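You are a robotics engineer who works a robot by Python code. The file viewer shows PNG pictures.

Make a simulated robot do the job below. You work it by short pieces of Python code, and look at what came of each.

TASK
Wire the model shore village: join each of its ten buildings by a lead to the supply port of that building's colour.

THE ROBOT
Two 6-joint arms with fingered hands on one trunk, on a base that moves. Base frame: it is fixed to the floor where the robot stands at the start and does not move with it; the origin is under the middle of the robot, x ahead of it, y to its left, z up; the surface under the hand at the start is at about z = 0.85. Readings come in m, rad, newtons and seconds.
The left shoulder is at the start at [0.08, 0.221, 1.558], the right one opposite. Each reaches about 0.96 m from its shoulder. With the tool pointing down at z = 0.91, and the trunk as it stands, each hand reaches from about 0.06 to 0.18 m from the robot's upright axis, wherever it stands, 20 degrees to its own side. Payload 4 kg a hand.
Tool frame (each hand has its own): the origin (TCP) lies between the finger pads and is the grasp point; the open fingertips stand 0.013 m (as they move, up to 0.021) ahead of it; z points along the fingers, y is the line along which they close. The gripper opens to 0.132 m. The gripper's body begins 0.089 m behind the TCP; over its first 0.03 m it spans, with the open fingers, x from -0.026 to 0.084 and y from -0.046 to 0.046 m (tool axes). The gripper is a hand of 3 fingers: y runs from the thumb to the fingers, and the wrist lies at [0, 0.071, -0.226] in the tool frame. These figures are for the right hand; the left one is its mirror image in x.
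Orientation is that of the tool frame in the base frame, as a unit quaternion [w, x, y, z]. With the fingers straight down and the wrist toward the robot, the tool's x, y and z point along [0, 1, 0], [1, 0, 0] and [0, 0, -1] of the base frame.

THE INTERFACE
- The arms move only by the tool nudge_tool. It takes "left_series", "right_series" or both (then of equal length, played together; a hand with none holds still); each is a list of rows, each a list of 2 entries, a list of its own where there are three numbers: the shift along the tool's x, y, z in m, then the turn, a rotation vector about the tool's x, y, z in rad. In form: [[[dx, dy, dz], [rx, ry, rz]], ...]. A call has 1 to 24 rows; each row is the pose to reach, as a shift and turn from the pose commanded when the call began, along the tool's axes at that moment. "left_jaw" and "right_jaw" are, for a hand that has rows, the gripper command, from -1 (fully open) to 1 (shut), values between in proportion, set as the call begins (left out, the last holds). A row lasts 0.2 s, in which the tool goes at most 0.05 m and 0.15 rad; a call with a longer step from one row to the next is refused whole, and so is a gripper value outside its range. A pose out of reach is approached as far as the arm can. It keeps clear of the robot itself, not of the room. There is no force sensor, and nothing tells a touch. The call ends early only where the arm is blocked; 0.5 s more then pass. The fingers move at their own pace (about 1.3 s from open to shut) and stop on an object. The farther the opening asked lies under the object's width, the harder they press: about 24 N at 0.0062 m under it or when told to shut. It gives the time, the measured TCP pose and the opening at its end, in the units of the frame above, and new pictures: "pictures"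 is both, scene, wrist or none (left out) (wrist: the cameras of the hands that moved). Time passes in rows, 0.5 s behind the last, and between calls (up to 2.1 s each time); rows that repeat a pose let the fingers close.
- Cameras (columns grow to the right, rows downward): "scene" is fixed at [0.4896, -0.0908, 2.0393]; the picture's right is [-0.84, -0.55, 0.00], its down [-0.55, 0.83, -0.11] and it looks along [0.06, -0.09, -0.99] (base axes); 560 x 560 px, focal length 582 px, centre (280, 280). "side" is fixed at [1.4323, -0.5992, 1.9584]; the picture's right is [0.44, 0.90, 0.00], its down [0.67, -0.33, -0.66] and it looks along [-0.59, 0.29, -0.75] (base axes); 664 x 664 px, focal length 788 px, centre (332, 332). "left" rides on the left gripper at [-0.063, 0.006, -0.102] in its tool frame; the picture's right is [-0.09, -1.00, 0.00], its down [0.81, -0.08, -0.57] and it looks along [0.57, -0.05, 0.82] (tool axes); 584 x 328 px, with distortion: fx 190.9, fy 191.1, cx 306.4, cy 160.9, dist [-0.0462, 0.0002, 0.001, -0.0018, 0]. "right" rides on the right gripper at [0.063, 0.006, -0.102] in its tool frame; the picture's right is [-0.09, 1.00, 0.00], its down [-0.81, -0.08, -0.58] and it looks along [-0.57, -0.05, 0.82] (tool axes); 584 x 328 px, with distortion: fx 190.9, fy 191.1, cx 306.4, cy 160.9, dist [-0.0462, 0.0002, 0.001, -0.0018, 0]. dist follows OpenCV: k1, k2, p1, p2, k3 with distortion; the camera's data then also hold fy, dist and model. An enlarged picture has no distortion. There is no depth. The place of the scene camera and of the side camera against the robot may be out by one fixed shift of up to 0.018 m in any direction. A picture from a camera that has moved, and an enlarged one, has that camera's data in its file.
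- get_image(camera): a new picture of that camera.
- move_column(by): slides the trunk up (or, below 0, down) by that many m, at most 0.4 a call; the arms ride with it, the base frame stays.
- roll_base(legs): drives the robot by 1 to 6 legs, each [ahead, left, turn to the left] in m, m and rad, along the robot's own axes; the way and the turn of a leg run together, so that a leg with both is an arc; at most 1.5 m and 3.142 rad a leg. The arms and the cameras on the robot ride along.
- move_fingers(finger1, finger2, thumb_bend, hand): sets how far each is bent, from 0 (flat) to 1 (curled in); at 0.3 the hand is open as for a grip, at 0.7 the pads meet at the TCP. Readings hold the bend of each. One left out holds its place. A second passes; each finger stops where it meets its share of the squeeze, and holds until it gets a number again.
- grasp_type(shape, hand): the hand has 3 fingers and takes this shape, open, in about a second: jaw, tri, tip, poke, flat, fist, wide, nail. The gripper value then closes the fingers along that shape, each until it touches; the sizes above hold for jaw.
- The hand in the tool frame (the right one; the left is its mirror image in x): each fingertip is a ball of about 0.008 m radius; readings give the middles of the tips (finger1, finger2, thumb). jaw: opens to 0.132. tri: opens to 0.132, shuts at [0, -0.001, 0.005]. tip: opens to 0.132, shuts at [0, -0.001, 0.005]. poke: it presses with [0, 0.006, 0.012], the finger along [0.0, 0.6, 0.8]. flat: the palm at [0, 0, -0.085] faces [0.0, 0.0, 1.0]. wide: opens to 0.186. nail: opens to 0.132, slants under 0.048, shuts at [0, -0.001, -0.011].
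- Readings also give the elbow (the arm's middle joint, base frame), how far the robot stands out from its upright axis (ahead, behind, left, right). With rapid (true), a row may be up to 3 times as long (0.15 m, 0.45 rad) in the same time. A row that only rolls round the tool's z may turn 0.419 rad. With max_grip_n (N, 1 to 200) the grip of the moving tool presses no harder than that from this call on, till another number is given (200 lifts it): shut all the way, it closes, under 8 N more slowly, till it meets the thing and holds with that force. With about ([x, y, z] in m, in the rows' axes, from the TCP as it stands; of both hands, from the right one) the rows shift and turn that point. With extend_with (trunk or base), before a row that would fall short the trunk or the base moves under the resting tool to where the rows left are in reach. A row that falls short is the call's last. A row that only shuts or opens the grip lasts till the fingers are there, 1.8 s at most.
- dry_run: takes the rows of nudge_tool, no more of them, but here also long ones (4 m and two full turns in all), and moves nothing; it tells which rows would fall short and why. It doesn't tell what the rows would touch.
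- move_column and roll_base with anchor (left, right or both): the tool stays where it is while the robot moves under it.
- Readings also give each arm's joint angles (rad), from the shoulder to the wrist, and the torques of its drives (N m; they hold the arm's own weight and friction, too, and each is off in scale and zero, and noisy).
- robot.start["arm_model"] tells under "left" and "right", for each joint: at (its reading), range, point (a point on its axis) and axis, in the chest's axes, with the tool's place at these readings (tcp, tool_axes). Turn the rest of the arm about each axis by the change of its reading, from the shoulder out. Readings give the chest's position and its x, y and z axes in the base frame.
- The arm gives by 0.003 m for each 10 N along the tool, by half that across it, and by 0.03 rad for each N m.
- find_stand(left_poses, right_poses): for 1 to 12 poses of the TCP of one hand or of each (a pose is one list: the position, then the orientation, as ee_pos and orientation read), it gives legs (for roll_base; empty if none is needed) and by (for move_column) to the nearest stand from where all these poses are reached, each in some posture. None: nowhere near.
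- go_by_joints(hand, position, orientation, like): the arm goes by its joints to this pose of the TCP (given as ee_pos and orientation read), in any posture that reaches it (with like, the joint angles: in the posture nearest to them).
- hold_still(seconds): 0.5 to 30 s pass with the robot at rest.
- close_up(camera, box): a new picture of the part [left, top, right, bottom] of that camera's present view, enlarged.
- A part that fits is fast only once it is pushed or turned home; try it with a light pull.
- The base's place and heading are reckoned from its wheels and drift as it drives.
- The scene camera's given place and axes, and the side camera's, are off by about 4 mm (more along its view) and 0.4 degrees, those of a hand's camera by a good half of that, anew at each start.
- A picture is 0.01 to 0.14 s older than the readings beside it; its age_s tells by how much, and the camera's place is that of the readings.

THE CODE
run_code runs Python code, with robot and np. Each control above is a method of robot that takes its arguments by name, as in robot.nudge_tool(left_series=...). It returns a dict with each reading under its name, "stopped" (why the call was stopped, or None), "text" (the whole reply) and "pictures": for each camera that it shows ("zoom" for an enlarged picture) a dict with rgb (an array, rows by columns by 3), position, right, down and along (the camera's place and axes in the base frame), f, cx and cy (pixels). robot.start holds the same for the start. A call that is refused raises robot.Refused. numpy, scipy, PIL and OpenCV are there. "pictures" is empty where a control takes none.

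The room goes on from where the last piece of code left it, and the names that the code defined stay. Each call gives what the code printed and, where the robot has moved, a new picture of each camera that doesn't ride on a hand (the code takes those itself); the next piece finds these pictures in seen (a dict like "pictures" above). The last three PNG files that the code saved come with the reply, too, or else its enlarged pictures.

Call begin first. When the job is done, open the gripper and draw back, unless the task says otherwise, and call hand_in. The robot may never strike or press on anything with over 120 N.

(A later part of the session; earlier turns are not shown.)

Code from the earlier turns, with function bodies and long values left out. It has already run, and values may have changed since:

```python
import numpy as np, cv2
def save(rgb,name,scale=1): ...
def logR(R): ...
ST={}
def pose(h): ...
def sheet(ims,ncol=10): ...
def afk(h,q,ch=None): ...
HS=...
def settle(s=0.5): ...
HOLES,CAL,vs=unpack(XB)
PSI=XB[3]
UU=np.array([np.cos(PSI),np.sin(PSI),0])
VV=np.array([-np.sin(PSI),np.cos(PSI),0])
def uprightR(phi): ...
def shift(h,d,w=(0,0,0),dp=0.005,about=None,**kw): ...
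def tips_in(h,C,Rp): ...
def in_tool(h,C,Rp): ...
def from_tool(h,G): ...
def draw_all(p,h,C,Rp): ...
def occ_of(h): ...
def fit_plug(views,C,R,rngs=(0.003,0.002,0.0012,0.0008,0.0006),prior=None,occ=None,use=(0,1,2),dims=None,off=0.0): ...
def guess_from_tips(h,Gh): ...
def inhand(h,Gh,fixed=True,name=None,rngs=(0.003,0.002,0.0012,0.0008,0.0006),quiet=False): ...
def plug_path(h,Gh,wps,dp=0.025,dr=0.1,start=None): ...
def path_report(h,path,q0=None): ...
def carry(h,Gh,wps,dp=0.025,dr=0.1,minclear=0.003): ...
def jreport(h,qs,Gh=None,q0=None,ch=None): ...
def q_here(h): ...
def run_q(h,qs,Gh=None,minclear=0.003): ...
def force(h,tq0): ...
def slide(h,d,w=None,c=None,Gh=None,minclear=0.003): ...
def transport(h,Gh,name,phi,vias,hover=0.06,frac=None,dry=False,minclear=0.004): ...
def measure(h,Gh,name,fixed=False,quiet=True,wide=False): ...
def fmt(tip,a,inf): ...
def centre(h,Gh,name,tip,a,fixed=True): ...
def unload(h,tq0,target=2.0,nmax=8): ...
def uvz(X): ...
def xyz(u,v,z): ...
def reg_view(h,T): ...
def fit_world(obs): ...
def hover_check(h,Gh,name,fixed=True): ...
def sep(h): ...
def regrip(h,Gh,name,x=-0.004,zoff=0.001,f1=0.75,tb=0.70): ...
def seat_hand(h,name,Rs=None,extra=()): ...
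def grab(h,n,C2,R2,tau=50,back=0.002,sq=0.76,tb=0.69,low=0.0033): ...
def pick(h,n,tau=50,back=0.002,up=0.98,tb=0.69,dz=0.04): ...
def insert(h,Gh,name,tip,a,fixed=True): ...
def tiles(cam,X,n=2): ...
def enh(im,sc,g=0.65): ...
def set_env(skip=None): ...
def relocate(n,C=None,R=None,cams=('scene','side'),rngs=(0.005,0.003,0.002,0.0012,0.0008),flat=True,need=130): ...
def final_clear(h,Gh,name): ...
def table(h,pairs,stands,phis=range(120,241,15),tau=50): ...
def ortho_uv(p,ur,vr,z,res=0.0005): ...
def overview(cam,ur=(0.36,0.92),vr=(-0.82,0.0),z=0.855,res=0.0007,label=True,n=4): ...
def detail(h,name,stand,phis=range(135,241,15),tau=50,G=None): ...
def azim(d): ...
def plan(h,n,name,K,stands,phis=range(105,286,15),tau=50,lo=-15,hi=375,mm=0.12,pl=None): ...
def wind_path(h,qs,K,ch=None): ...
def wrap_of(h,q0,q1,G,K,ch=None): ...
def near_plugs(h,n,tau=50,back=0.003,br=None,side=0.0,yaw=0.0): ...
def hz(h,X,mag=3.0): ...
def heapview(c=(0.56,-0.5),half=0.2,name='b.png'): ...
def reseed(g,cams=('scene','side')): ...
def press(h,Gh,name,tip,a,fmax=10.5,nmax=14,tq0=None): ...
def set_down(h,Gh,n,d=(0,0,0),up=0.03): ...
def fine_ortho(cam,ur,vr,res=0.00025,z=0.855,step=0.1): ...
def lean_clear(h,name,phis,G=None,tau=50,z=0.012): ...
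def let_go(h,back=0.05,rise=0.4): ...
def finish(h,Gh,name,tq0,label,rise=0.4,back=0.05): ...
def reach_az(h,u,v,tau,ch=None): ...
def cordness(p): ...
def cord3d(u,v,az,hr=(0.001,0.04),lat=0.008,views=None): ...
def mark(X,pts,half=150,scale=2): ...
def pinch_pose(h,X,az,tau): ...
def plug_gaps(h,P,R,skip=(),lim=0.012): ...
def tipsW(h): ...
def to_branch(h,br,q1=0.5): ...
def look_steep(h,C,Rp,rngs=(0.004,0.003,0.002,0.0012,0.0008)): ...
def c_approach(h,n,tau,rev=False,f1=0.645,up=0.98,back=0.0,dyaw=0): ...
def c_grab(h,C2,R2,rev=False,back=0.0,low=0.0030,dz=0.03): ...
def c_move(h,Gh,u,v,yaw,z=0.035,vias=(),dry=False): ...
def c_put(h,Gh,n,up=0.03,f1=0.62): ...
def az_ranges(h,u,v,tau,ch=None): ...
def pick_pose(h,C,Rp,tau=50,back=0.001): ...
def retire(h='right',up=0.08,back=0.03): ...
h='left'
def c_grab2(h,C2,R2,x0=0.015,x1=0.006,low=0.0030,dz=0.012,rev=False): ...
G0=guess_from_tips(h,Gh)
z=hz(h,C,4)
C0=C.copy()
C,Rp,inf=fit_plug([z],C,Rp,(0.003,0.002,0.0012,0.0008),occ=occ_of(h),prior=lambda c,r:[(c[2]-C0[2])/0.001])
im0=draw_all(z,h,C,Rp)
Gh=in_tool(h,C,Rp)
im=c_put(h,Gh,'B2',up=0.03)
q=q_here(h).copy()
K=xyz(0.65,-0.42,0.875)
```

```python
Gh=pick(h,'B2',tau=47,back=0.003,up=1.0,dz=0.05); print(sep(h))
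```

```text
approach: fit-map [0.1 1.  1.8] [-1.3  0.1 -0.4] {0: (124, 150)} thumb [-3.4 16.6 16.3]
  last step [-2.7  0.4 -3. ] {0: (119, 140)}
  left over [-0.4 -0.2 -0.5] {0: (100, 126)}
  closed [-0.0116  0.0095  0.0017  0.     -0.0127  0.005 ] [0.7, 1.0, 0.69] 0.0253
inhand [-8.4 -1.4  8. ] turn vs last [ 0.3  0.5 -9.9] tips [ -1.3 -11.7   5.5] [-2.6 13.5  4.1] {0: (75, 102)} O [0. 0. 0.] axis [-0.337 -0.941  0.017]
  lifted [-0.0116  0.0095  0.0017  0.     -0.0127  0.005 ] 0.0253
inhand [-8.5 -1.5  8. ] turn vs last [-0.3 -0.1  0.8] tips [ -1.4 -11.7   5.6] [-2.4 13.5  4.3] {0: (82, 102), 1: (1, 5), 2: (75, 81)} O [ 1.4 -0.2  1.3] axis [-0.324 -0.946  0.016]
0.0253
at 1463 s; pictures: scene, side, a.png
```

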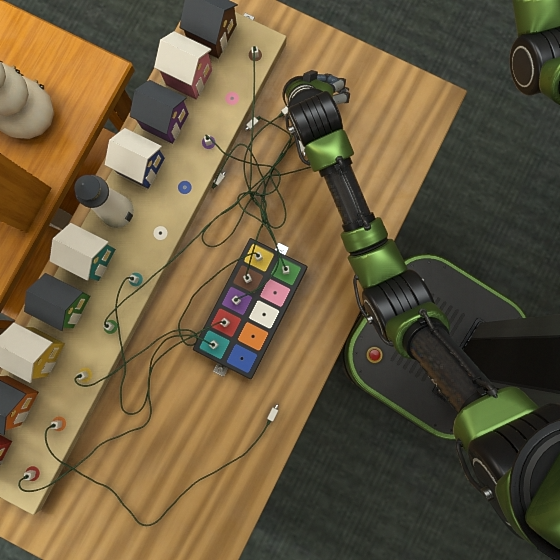

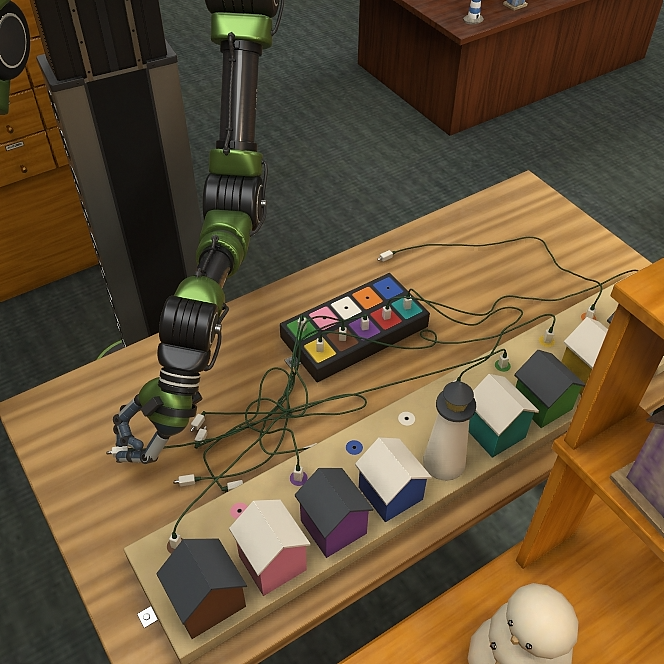

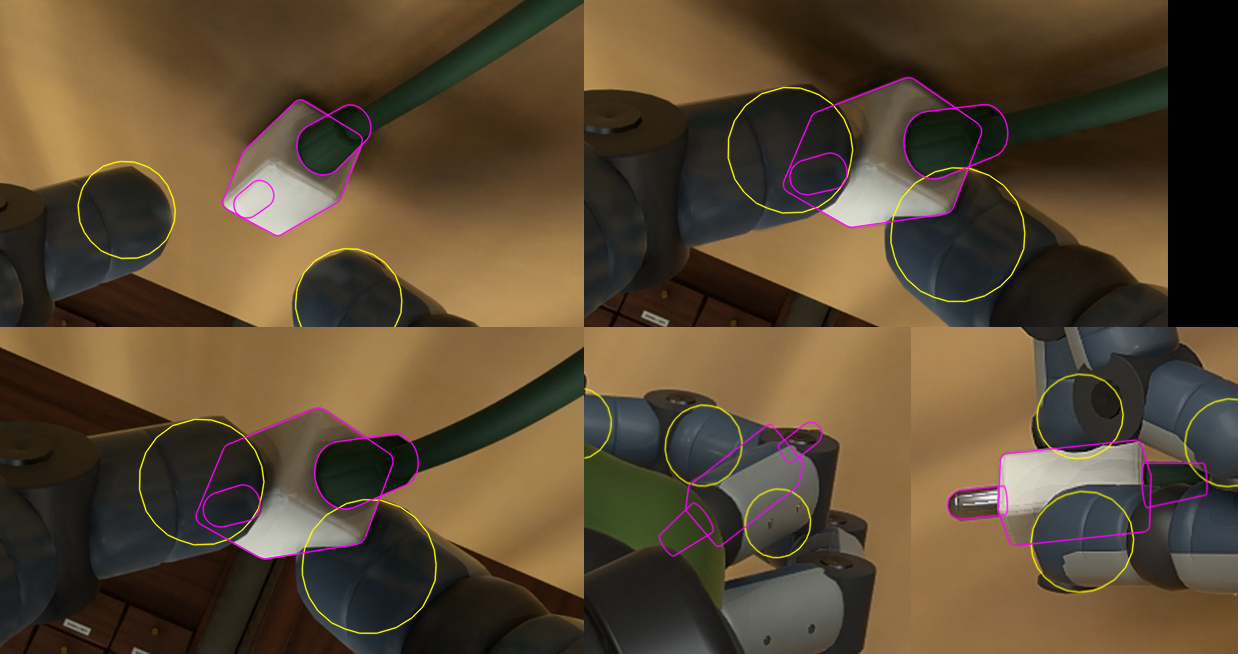

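```python
qs=transport(h,Gh,'p_pink',145,[(0.57,-0.58,0.96),(0.525,-0.45,0.99),(0.52,-0.33,0.99),(0.53,-0.26,0.98)],frac=[0.25,0.65,0.95,1.0],dry=True)
tr=[np.round(uvz(afk(h,q)[0]+afk(h,q)[1]@Gh[0]),3) for q in qs]; print(len(qs))
k=[i for i,t in enumerate(tr) if t[1]>-0.37][0]; print(k,tr[k])
run_q(h,qs[:k],Gh); settle(); Gh,inf=inhand(h,Gh); save(inf['im'],'a.png'); print(sep(h)); heapview((0.62,-0.4),0.24)
```

```text
transport True {'n': 49, 'margin': 0.239, 'clear': (0.0392, 'p_green', 0), 'plug': 0.0327, 'armarm': 0.248, 'minq5': 1.08} [ 0.45 -0.18  2.18  1.37 -1.77  1.35]
49
38 [ 0.521 -0.36   0.99 ]
inhand [-8.7 -1.5  8.5] turn vs last [-1.5  1.3  0.5] tips [ -1.9 -11.9   5.7] [-2.6 13.4  5.1] {0: (78, 100), 1: (102, 125), 2: (146, 178)} O [ 0.3 -0.2  0.9] axis [ 0.535  0.09  -0.84 ]
0.0253
at 1473 s; pictures: scene, side, a.png, b.png
```

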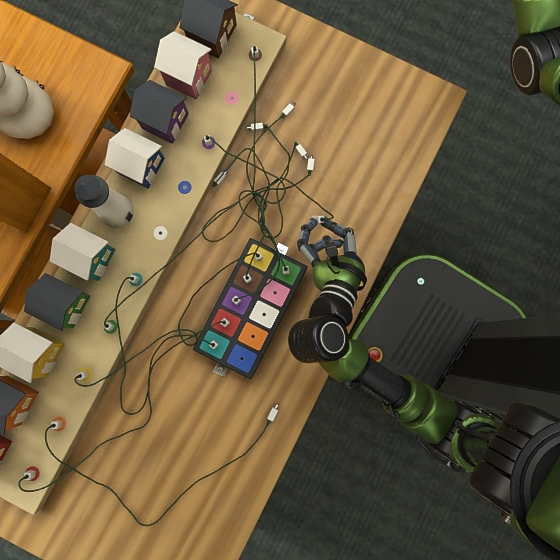

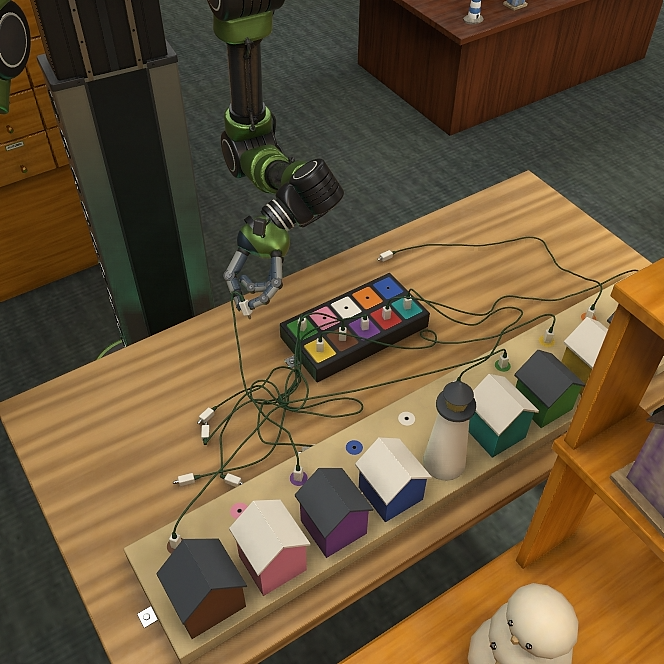

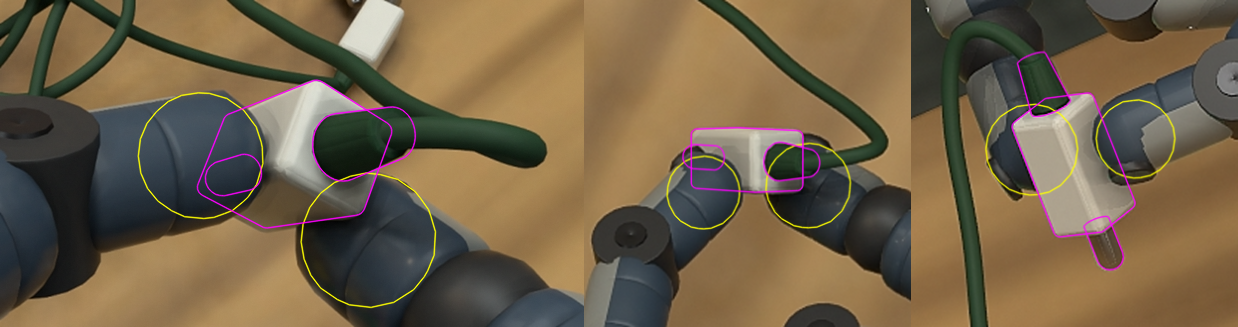

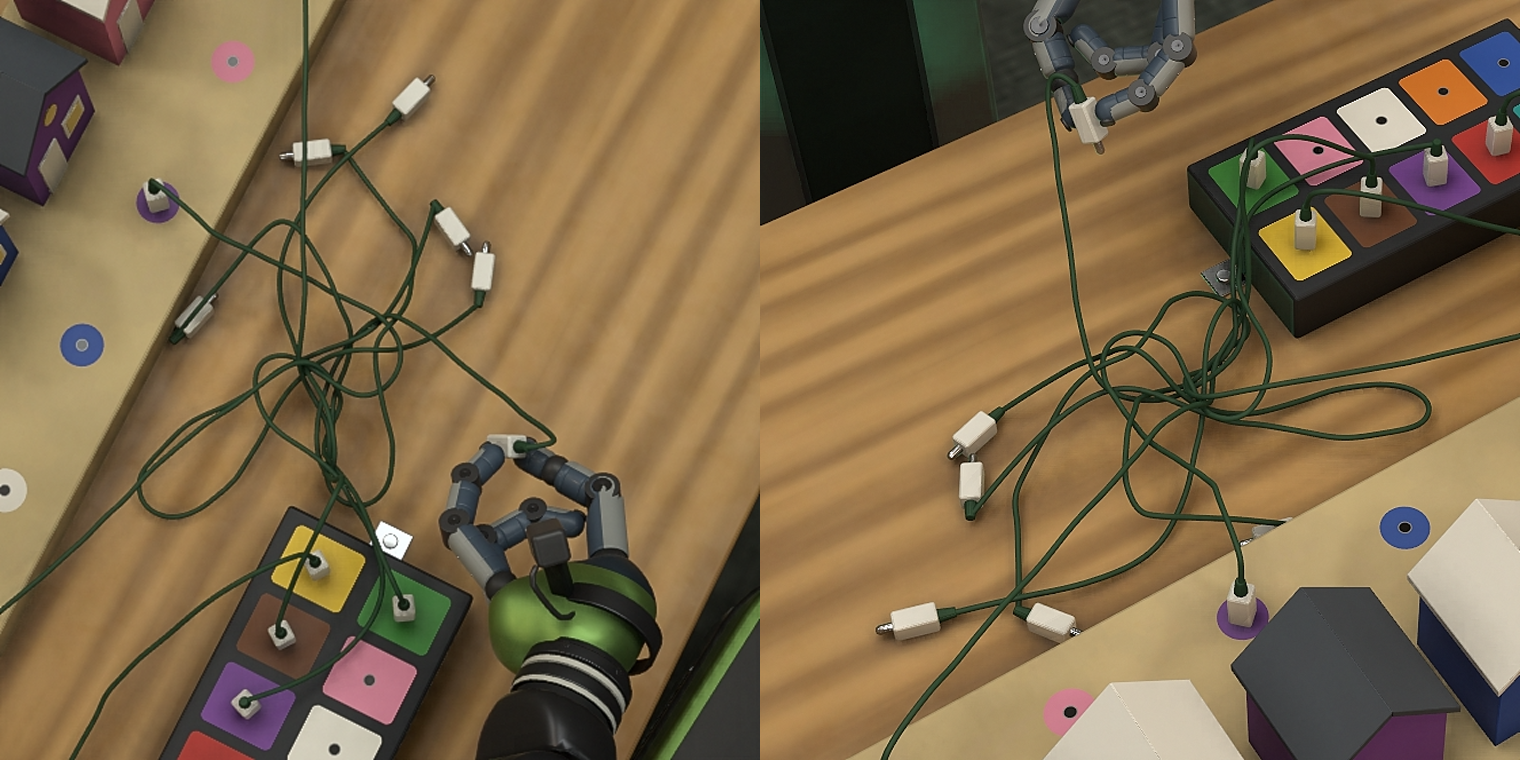

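```python
def creep(h,Gh,qs,step=3,zmax=6.8,turnmax=9):
    ims=[]
    for i in range(0,len(qs),step):
        run_q(h,qs[i:i+step],Gh); settle()
        G2,inf=inhand(h,Gh,fixed=False); ims.append(inf['im']); turn=np.degrees(np.linalg.norm(logR(Gh[1].T@G2[1]))); Gh=G2
        C,Rp=from_tool(h,Gh); t=tips_in(h,C,Rp)*1000; print('    at',np.round(uvz(C),3),sep(h))
        if turn>turnmax or max(t[0][2],t[2][2])>zmax or sep(h)<0.0232: print('STOP at',i+step); break
    save(sheet(ims[-4:],2),'a.png'); return Gh
qs=transport(h,Gh,'p_pink',145,[(0.525,-0.31,0.985),(0.532,-0.26,0.975)],frac=[0.7,1.0],hover=0.065,dry=True); print(len(qs))
Gh=creep(h,Gh,qs,step=2); heapview((0.62,-0.36),0.24)
```

```text
transport True {'n': 10, 'margin': 0.204, 'clear': (0.0437, 'p_green', 0), 'plug': 0.0311, 'armarm': 0.374, 'minq5': 1.69} [ 0.44 -0.15  2.18  1.36 -1.8   1.38]
10
inhand [-8.4 -1.7  9. ] turn vs last [ 0.  -0.4  1. ] tips [ -2.4 -12.1   6. ] [-2.7 13.1  5.3] {0: (86, 95)} O [0. 0. 0.] axis [ 0.365  0.076 -0.928]
    at [ 0.524 -0.34   0.989] 0.0253
inhand [-8.4 -1.7  9.1] turn vs last [-0.3 -0.2  0.2] tips [ -2.6 -12.2   6. ] [-2.7 13.   5.5] {0: (89, 95)} O [0. 0. 0.] axis [ 0.196  0.052 -0.979]
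    at [ 0.524 -0.311  0.982] 0.0253
inhand [-8.4 -1.4  8.2] turn vs last [ 2.  -2.5 -0.8] tips [ -1.6 -11.7   5.7] [-2.2 13.6  4.3] {0: (89, 108)} O [0. 0. 0.] axis [ 0.06   0.068 -0.996]
    at [ 0.53  -0.275  0.979] 0.0253
inhand [-8.5 -1.1  7.7] turn vs last [-1.6 -3.2 -0.6] tips [ -0.9 -11.4   5.1] [-1.8 13.9  4.5] {0: (98, 114)} O [0. 0. 0.] axis [-0.059  0.073 -0.996]
    at [ 0.533 -0.248  0.968] 0.0253
inhand [-8.6 -0.9  7.5] turn vs last [ 0.  -1.4 -0.4] tips [ -0.6 -11.2   5. ] [-1.7 14.   4.4] {0: (91, 106)} O [0. 0. 0.] axis [-0.11   0.07  -0.991]
    at [ 0.537 -0.222  0.957] 0.0253
at 1481 s; pictures: scene, side, a.png, b.png
```

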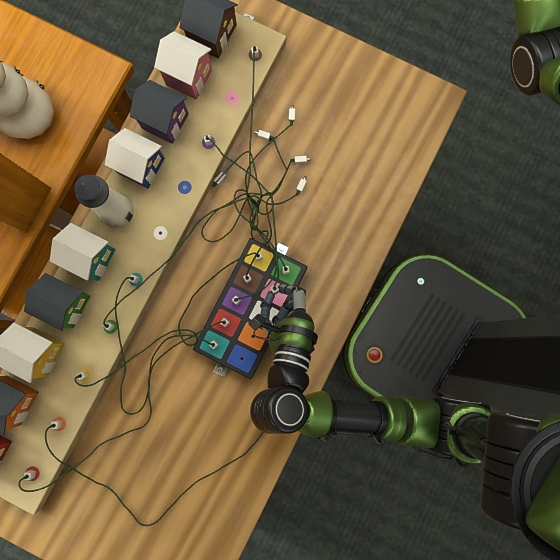

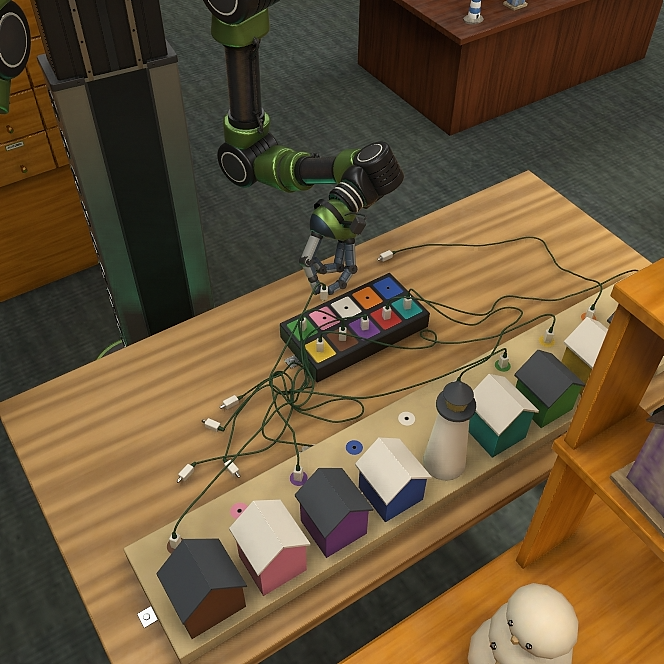

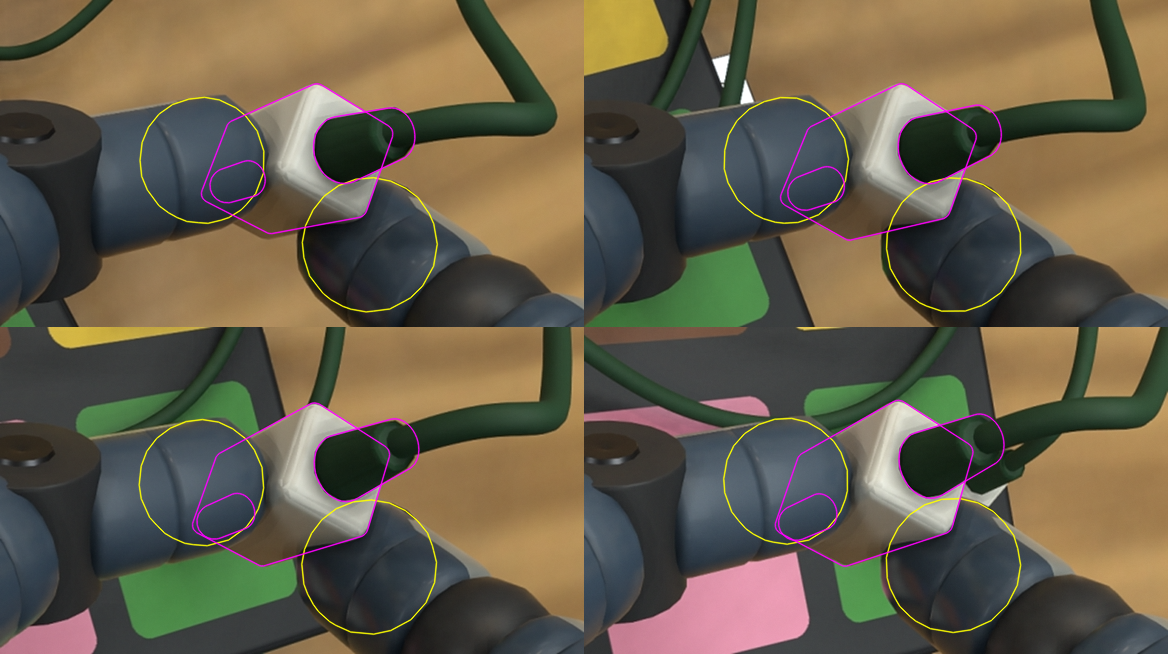

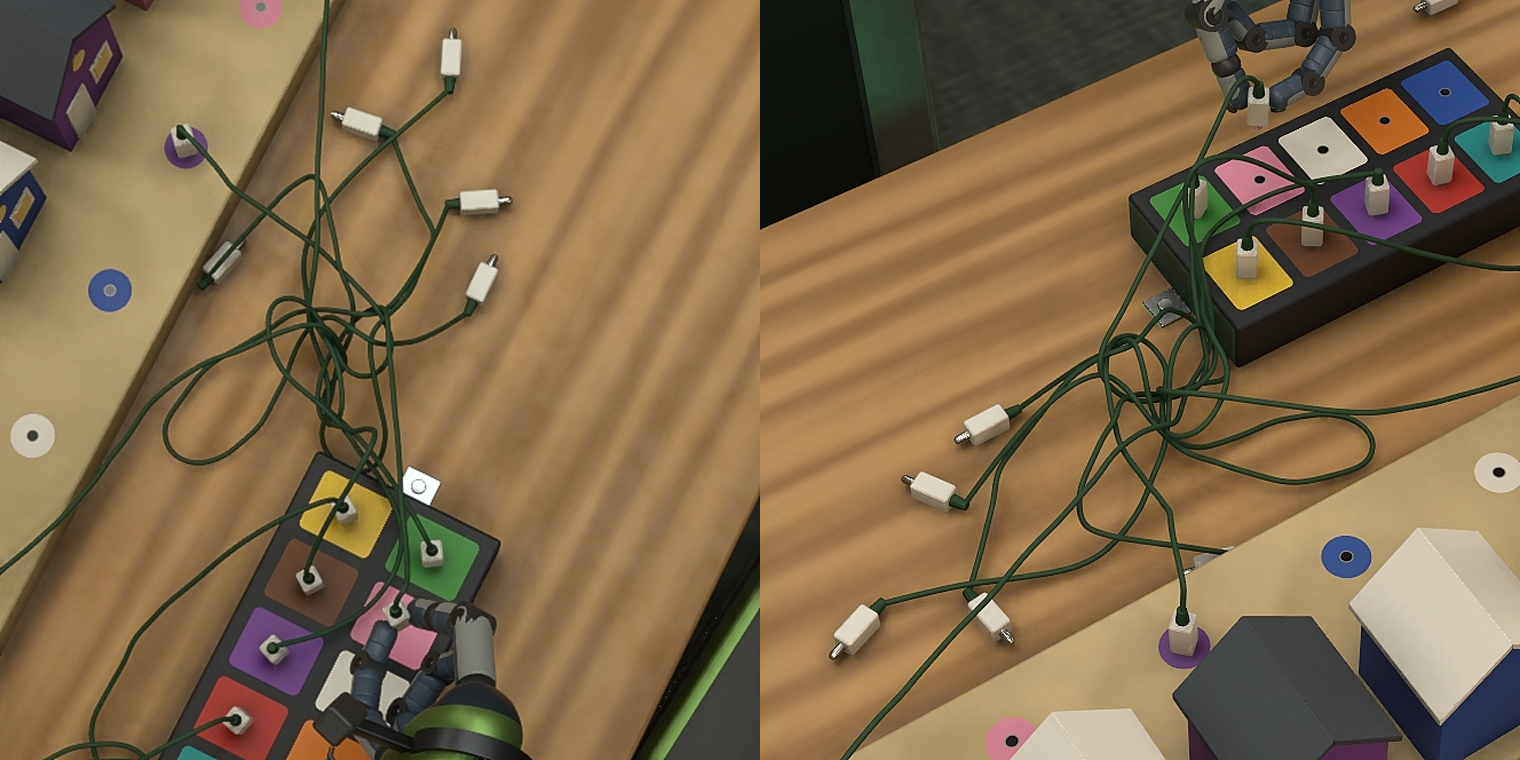

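```python
Ru=uprightR(np.radians(147)+PSI); T=HOLES['p_pink']+[0,0,0.062]
X=T+0.015*(-0.45*UU+0.9*VV)
print(path_report(h,plug_path(h,Gh,[(X,Ru),(T,Ru)])))
carry(h,Gh,[(X,Ru)]); settle(); carry(h,Gh,[(T,Ru)]); settle()
Gh,tip,a_=hover_check(h,Gh,'p_pink'); final_clear(h,Gh,'p_pink'); heapview((0.56,-0.25),0.09)
```

```text
{'ok': True, 'margin': 0.218, 'jump': 0.09, 'clear': (0.0397, 'p_green', 0), 'n': 3, 'minq5': 1.73, 'minq3': 2.15, 'qend': array([ 0.4794, -0.223 ,  2.149 ,  1.4363, -1.7292,  1.2208])}
inhand [-8.6 -1.1  7.2] turn vs last [-2.   0.1  1.8] tips [ -0.7 -11.5   4.4] [-0.9 13.8  4.7] {0: (88, 115), 1: (61, 82), 2: (125, 160)} O [ 0.6 -1.9  0.1] axis [-0.008 -0.031 -0.999]
pin tip mm [-1.03 -1.45 41.87] tilt deg [-1.8  0.4] reg [ 0.5 -1.   1.5 -1.2 -0.6  0.3] {'p_purple': 76, 'p_brown': 72, 'p_yellow': 83, 'p_white': 26, 'p_pink': 57, 'p_green': 42, 'p_teal': 21, 'p_red': 68, 'p_blue': 26, 'p_orange': 50} sd [0.07 0.09 0.07]
final clearance {'box': (-0.0024, 6), 'p_green': (0.0213, 0)} marg 0.3
at 1484 s; pictures: scene, side, a.png, b.png
```

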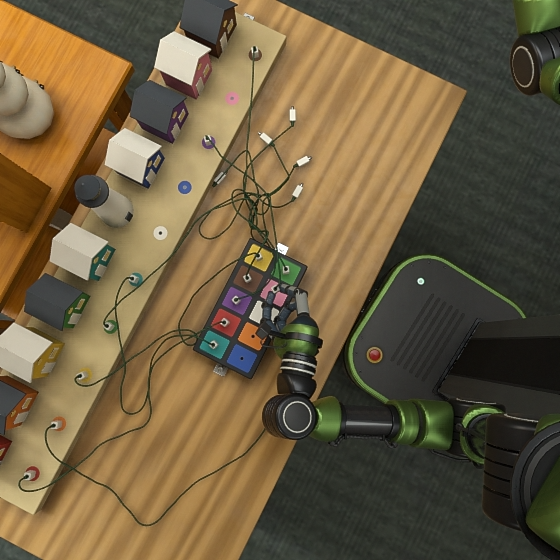

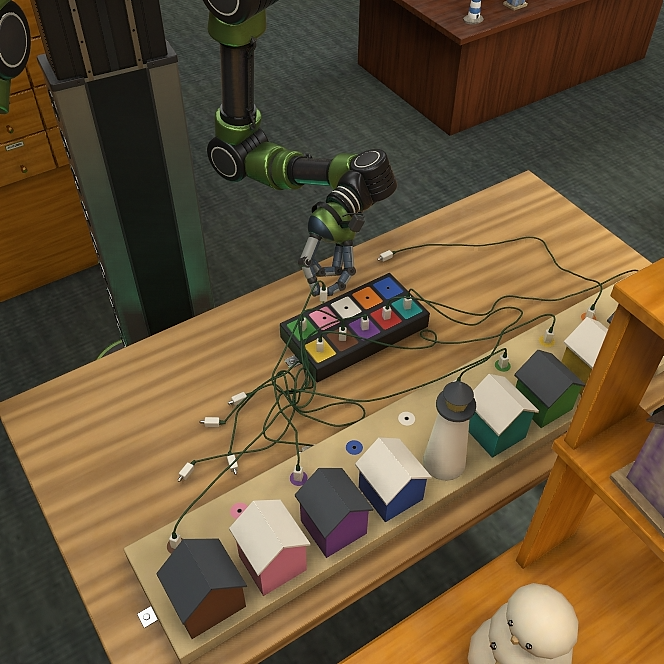

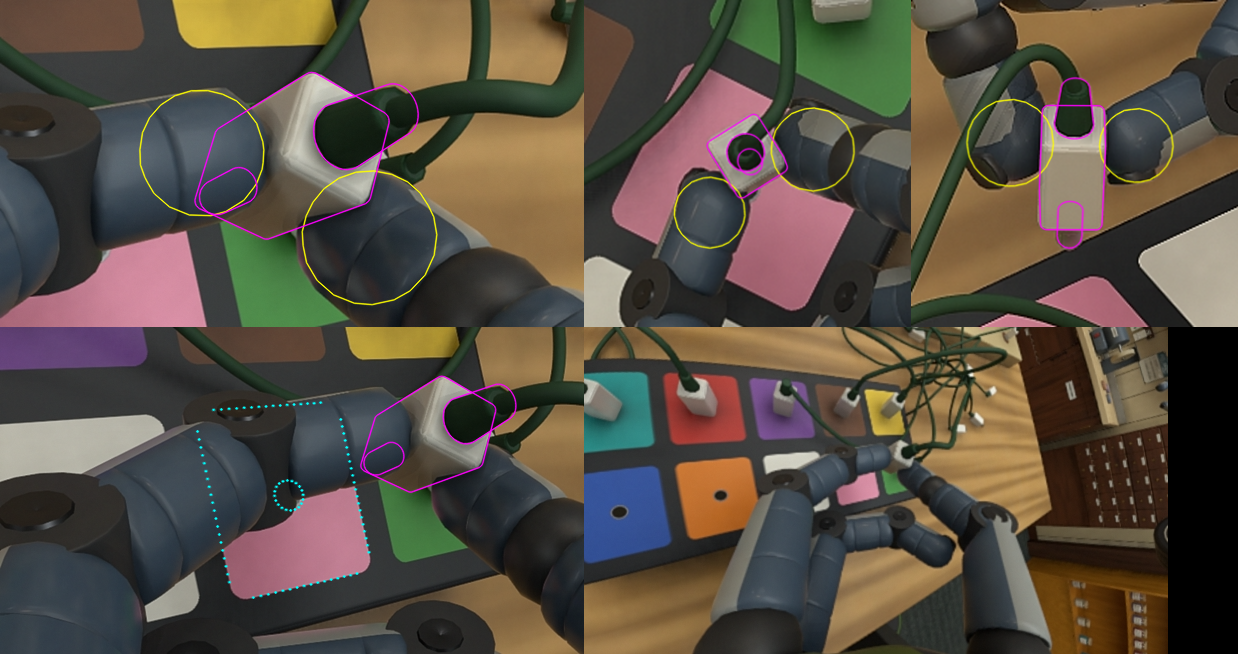

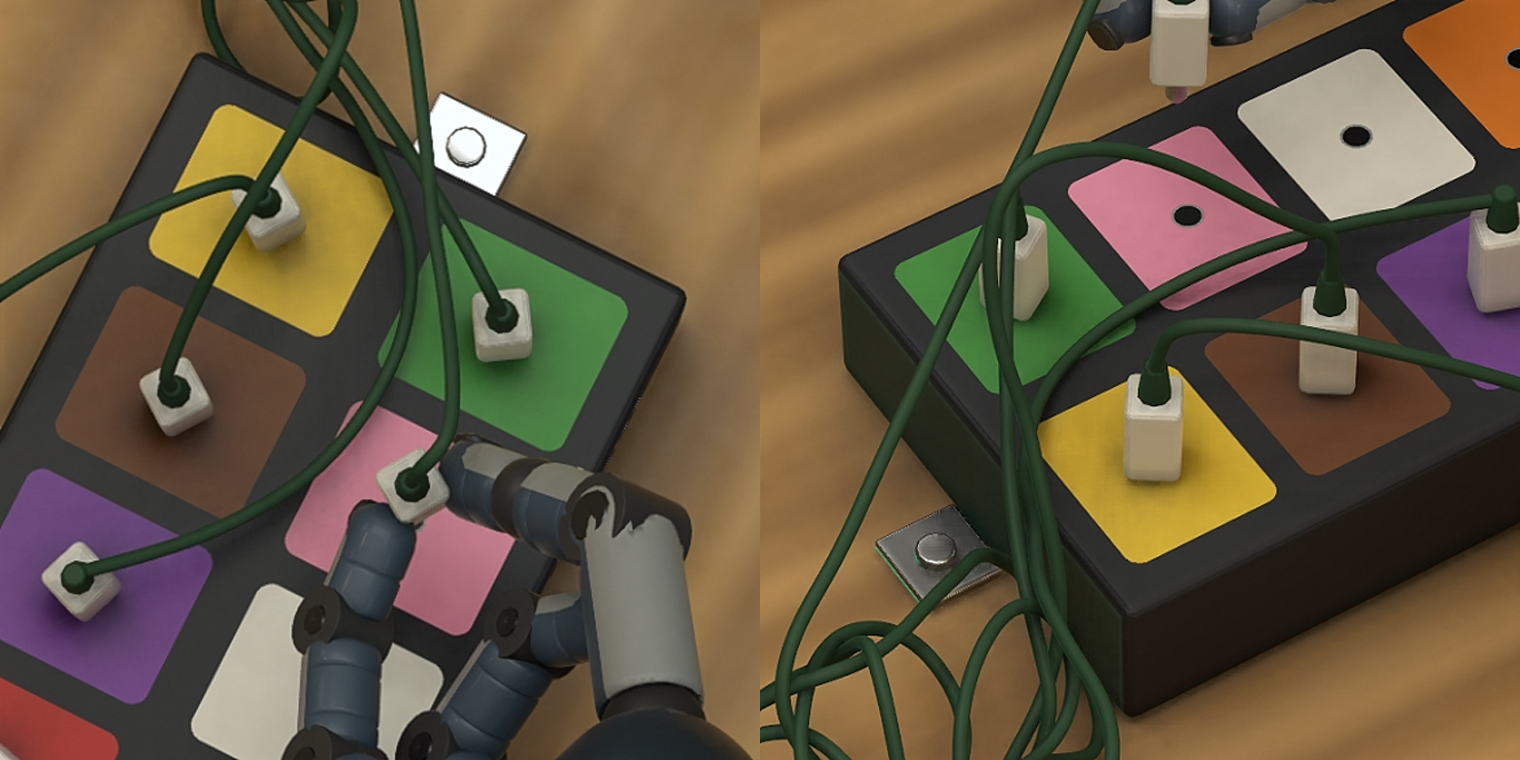

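```python
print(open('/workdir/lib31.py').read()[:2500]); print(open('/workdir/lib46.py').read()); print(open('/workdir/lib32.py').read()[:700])
P,R=pose(h); print('tool tilt',np.degrees(np.arccos(-R[2,2])), np.round(HS[:14],4))
```

```text
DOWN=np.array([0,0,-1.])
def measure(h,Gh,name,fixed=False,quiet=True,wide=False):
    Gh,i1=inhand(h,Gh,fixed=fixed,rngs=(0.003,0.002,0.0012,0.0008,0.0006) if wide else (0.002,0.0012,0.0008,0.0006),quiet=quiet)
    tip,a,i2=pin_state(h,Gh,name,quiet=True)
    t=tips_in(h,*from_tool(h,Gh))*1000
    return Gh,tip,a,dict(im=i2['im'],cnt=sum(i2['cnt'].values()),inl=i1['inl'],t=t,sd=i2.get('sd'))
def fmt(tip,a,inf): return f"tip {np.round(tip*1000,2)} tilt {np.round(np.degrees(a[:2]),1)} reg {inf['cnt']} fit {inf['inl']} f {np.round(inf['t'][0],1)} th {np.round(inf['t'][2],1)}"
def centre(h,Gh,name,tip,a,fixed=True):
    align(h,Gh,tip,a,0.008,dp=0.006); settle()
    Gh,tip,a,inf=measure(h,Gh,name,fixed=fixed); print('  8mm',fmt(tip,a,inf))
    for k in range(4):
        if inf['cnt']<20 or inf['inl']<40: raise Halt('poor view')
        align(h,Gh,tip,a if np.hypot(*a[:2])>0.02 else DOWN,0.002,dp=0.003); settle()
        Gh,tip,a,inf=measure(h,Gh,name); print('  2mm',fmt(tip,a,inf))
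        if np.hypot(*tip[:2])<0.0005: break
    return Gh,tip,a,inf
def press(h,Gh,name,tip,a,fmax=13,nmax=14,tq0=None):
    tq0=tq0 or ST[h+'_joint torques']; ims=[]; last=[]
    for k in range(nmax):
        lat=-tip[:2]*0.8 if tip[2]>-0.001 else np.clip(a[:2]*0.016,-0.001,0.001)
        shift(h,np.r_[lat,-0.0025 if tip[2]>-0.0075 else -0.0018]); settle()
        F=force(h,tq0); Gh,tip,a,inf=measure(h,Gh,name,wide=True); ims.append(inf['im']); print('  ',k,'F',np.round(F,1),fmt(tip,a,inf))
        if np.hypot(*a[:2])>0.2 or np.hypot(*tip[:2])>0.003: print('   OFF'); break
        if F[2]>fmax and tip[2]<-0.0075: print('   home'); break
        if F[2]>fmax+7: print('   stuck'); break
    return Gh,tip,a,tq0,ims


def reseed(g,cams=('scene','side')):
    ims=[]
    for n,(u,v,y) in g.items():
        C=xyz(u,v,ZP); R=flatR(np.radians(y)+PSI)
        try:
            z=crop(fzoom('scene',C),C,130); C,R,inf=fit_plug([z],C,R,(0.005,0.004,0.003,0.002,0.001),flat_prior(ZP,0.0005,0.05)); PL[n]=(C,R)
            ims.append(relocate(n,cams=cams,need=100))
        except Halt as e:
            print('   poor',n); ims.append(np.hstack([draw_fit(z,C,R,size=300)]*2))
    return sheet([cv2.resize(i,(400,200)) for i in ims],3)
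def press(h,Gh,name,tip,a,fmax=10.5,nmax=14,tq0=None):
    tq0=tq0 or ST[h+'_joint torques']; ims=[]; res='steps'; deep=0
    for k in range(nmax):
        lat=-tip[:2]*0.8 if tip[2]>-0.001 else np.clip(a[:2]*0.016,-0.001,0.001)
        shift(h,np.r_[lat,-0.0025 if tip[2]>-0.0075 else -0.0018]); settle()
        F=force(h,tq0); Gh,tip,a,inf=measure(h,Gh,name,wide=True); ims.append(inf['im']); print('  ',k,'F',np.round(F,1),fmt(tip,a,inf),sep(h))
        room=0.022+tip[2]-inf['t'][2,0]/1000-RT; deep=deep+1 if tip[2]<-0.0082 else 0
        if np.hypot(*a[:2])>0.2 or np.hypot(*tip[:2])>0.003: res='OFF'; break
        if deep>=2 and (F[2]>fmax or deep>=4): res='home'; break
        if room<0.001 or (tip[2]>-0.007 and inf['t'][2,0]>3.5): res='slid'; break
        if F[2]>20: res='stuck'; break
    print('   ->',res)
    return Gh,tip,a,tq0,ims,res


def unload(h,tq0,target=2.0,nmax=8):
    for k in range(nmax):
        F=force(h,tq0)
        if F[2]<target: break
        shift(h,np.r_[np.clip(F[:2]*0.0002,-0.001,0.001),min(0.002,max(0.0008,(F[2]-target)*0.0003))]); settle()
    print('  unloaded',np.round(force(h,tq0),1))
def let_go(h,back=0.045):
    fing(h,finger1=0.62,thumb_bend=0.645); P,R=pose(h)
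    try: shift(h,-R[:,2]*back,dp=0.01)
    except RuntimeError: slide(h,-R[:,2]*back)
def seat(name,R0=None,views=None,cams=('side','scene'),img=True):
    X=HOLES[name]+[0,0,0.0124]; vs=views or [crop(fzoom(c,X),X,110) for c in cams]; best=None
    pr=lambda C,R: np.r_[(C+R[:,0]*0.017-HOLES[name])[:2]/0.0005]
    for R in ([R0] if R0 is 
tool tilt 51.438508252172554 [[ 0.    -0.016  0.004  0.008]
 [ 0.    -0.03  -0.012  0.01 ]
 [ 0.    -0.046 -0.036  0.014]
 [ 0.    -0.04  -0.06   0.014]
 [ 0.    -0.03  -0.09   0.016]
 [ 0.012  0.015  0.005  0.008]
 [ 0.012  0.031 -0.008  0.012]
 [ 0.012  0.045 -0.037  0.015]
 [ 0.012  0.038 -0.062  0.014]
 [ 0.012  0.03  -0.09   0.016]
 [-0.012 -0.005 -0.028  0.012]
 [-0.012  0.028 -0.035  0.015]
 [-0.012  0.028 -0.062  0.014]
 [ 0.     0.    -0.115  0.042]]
at 1484 s; pictures: none, as the robot has not moved
```

```python
def press_to(h,Gh,name,tip,a,depth=0.004,tq0=None,fmax=8.5):
    tq0=tq0 or ST[h+'_joint torques']; ims=[]
    for k in range(7):
        lat=-tip[:2]*0.8 if tip[2]>-0.001 else np.clip(a[:2]*0.016,-0.001,0.001)
        shift(h,np.r_[lat,-0.0025]); settle()
        F=force(h,tq0); Gh,tip,a,inf=measure(h,Gh,name,wide=True); ims.append(inf['im']); print('  ',k,'F',np.round(F,1),fmt(tip,a,inf),sep(h))
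        if np.hypot(*a[:2])>0.2 or np.hypot(*tip[:2])>0.003 or tip[2]<-depth or F[2]>fmax: break
    return Gh,tip,a,tq0,ims
Gh,tip,a_,inf=centre(h,Gh,'p_pink',tip,a_)
Gh,tip,a_,tq0,ims=press_to(h,Gh,'p_pink',tip,a_); save(sheet([inf['im']]+ims[-1:],2),'a.png'); heapview((0.55,-0.23),0.06)
```

```text
8mm tip [ 0.63 -1.94  6.35] tilt [ 0.5 -0.5] reg 432 fit 266 f [ -1.6 -11.5   5.8] th [-1.8 13.7  4.1]
  2mm tip [0.28 0.89 1.07] tilt [-0.2  0.3] reg 382 fit 91 f [ -1.8 -11.8   5.8] th [-2.2 13.4  4.6]
  2mm tip [-0.13  0.31  1.73] tilt [-0.1  0.2] reg 378 fit 93 f [ -1.7 -11.7   5.6] th [-2.1 13.5  4.6]
   0 F [ 0.4 -0.5 -0.1] tip [0.37 0.21 0.23] tilt [-0.2  0.3] reg 381 fit 86 f [ -1.7 -11.7   5.7] th [-2.1 13.5  4.6] 0.0253
   1 F [0.7 2.  2.3] tip [-0.13  0.7  -1.92] tilt [1.7 0.1] reg 391 fit 91 f [ -1.7 -11.9   5.7] th [-2.3 13.2  5.3] 0.0251
   2 F [ 1.5 -0.2  3.6] tip [-0.11  0.84 -2.67] tilt [ 1.5 -0.1] reg 388 fit 91 f [ -1.5 -11.7   5.6] th [-2.  13.4  5. ] 0.0251
   3 F [-0.3  2.9  5.2] tip [-0.26  0.52 -4.62] tilt [0.3 2.7] reg 377 fit 91 f [ -1.3 -13.5   5.2] th [-1.6 12.5  5.1] 0.026
at 1494 s; pictures: scene, side, a.png, b.png
```

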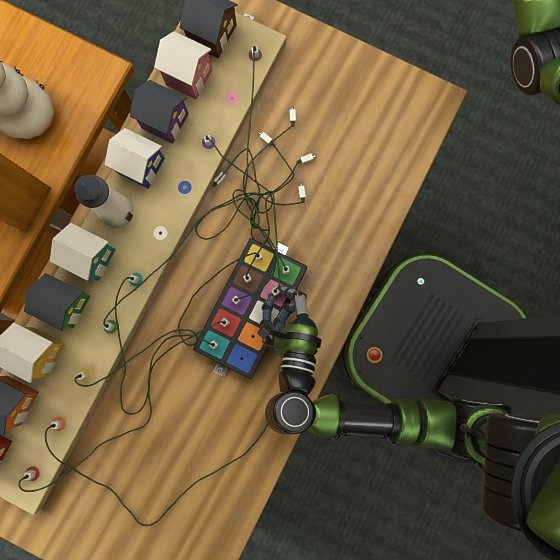

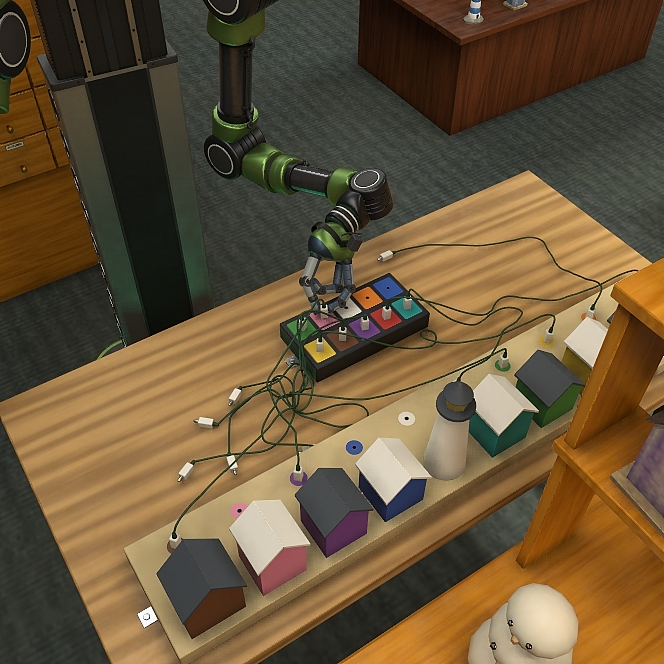

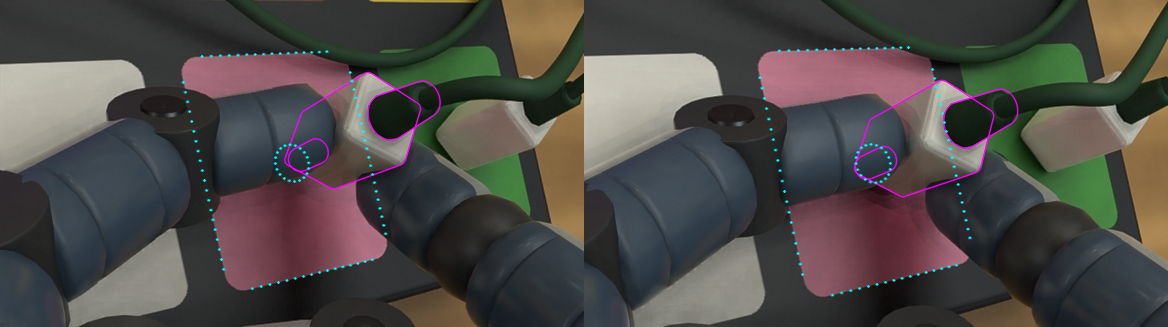

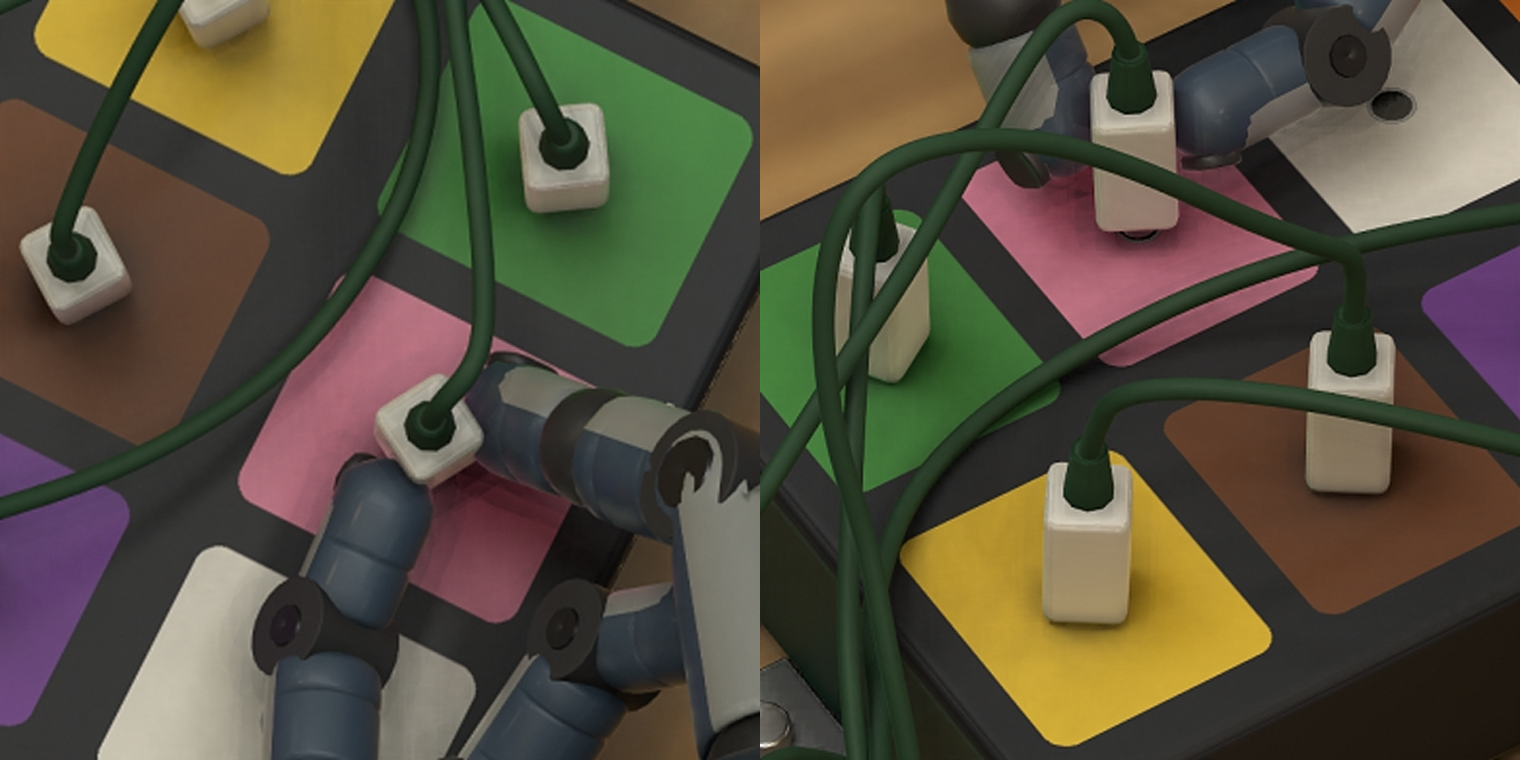

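```python
unload(h,tq0); Gh,tip,a_,inf=measure(h,Gh,'p_pink',wide=True); print(fmt(tip,a_,inf))
Gh,tip,a_,inf=regrip(h,Gh,'p_pink',x=-0.006); save(inf['im'],'a.png'); final_clear(h,Gh,'p_pink'); heapview((0.55,-0.23),0.06)
```

```text
unloaded [-1.1 -0.3  0.6]
tip [-0.23  0.53 -4.67] tilt [-0.3 -0. ] reg 378 fit 90 f [ -2.8 -12.1   5.4] th [-1.5 13.7  4.5]
  regrip shift [ 2.1 -3.4  5.4]
  again [1.1 0.  0. ] {0: (121, 134)} tilt [-0.4  2.3]
  closed [-0.0118  0.0133  0.0032  0.0003 -0.0074  0.0036] [0.67, 1.0, 0.71] 0.024
   tip [-0.22  0.3  -5.05] tilt [-1.7 -2.4] reg 377 fit 91 f [ -5.6 -11.7   2.3] th [-5.5 12.3  1.5]
final clearance {'box': (0.005, 11), 'p_green': (0.0168, 0)} marg 0.33
at 1502 s; pictures: scene, side, a.png, b.png
```

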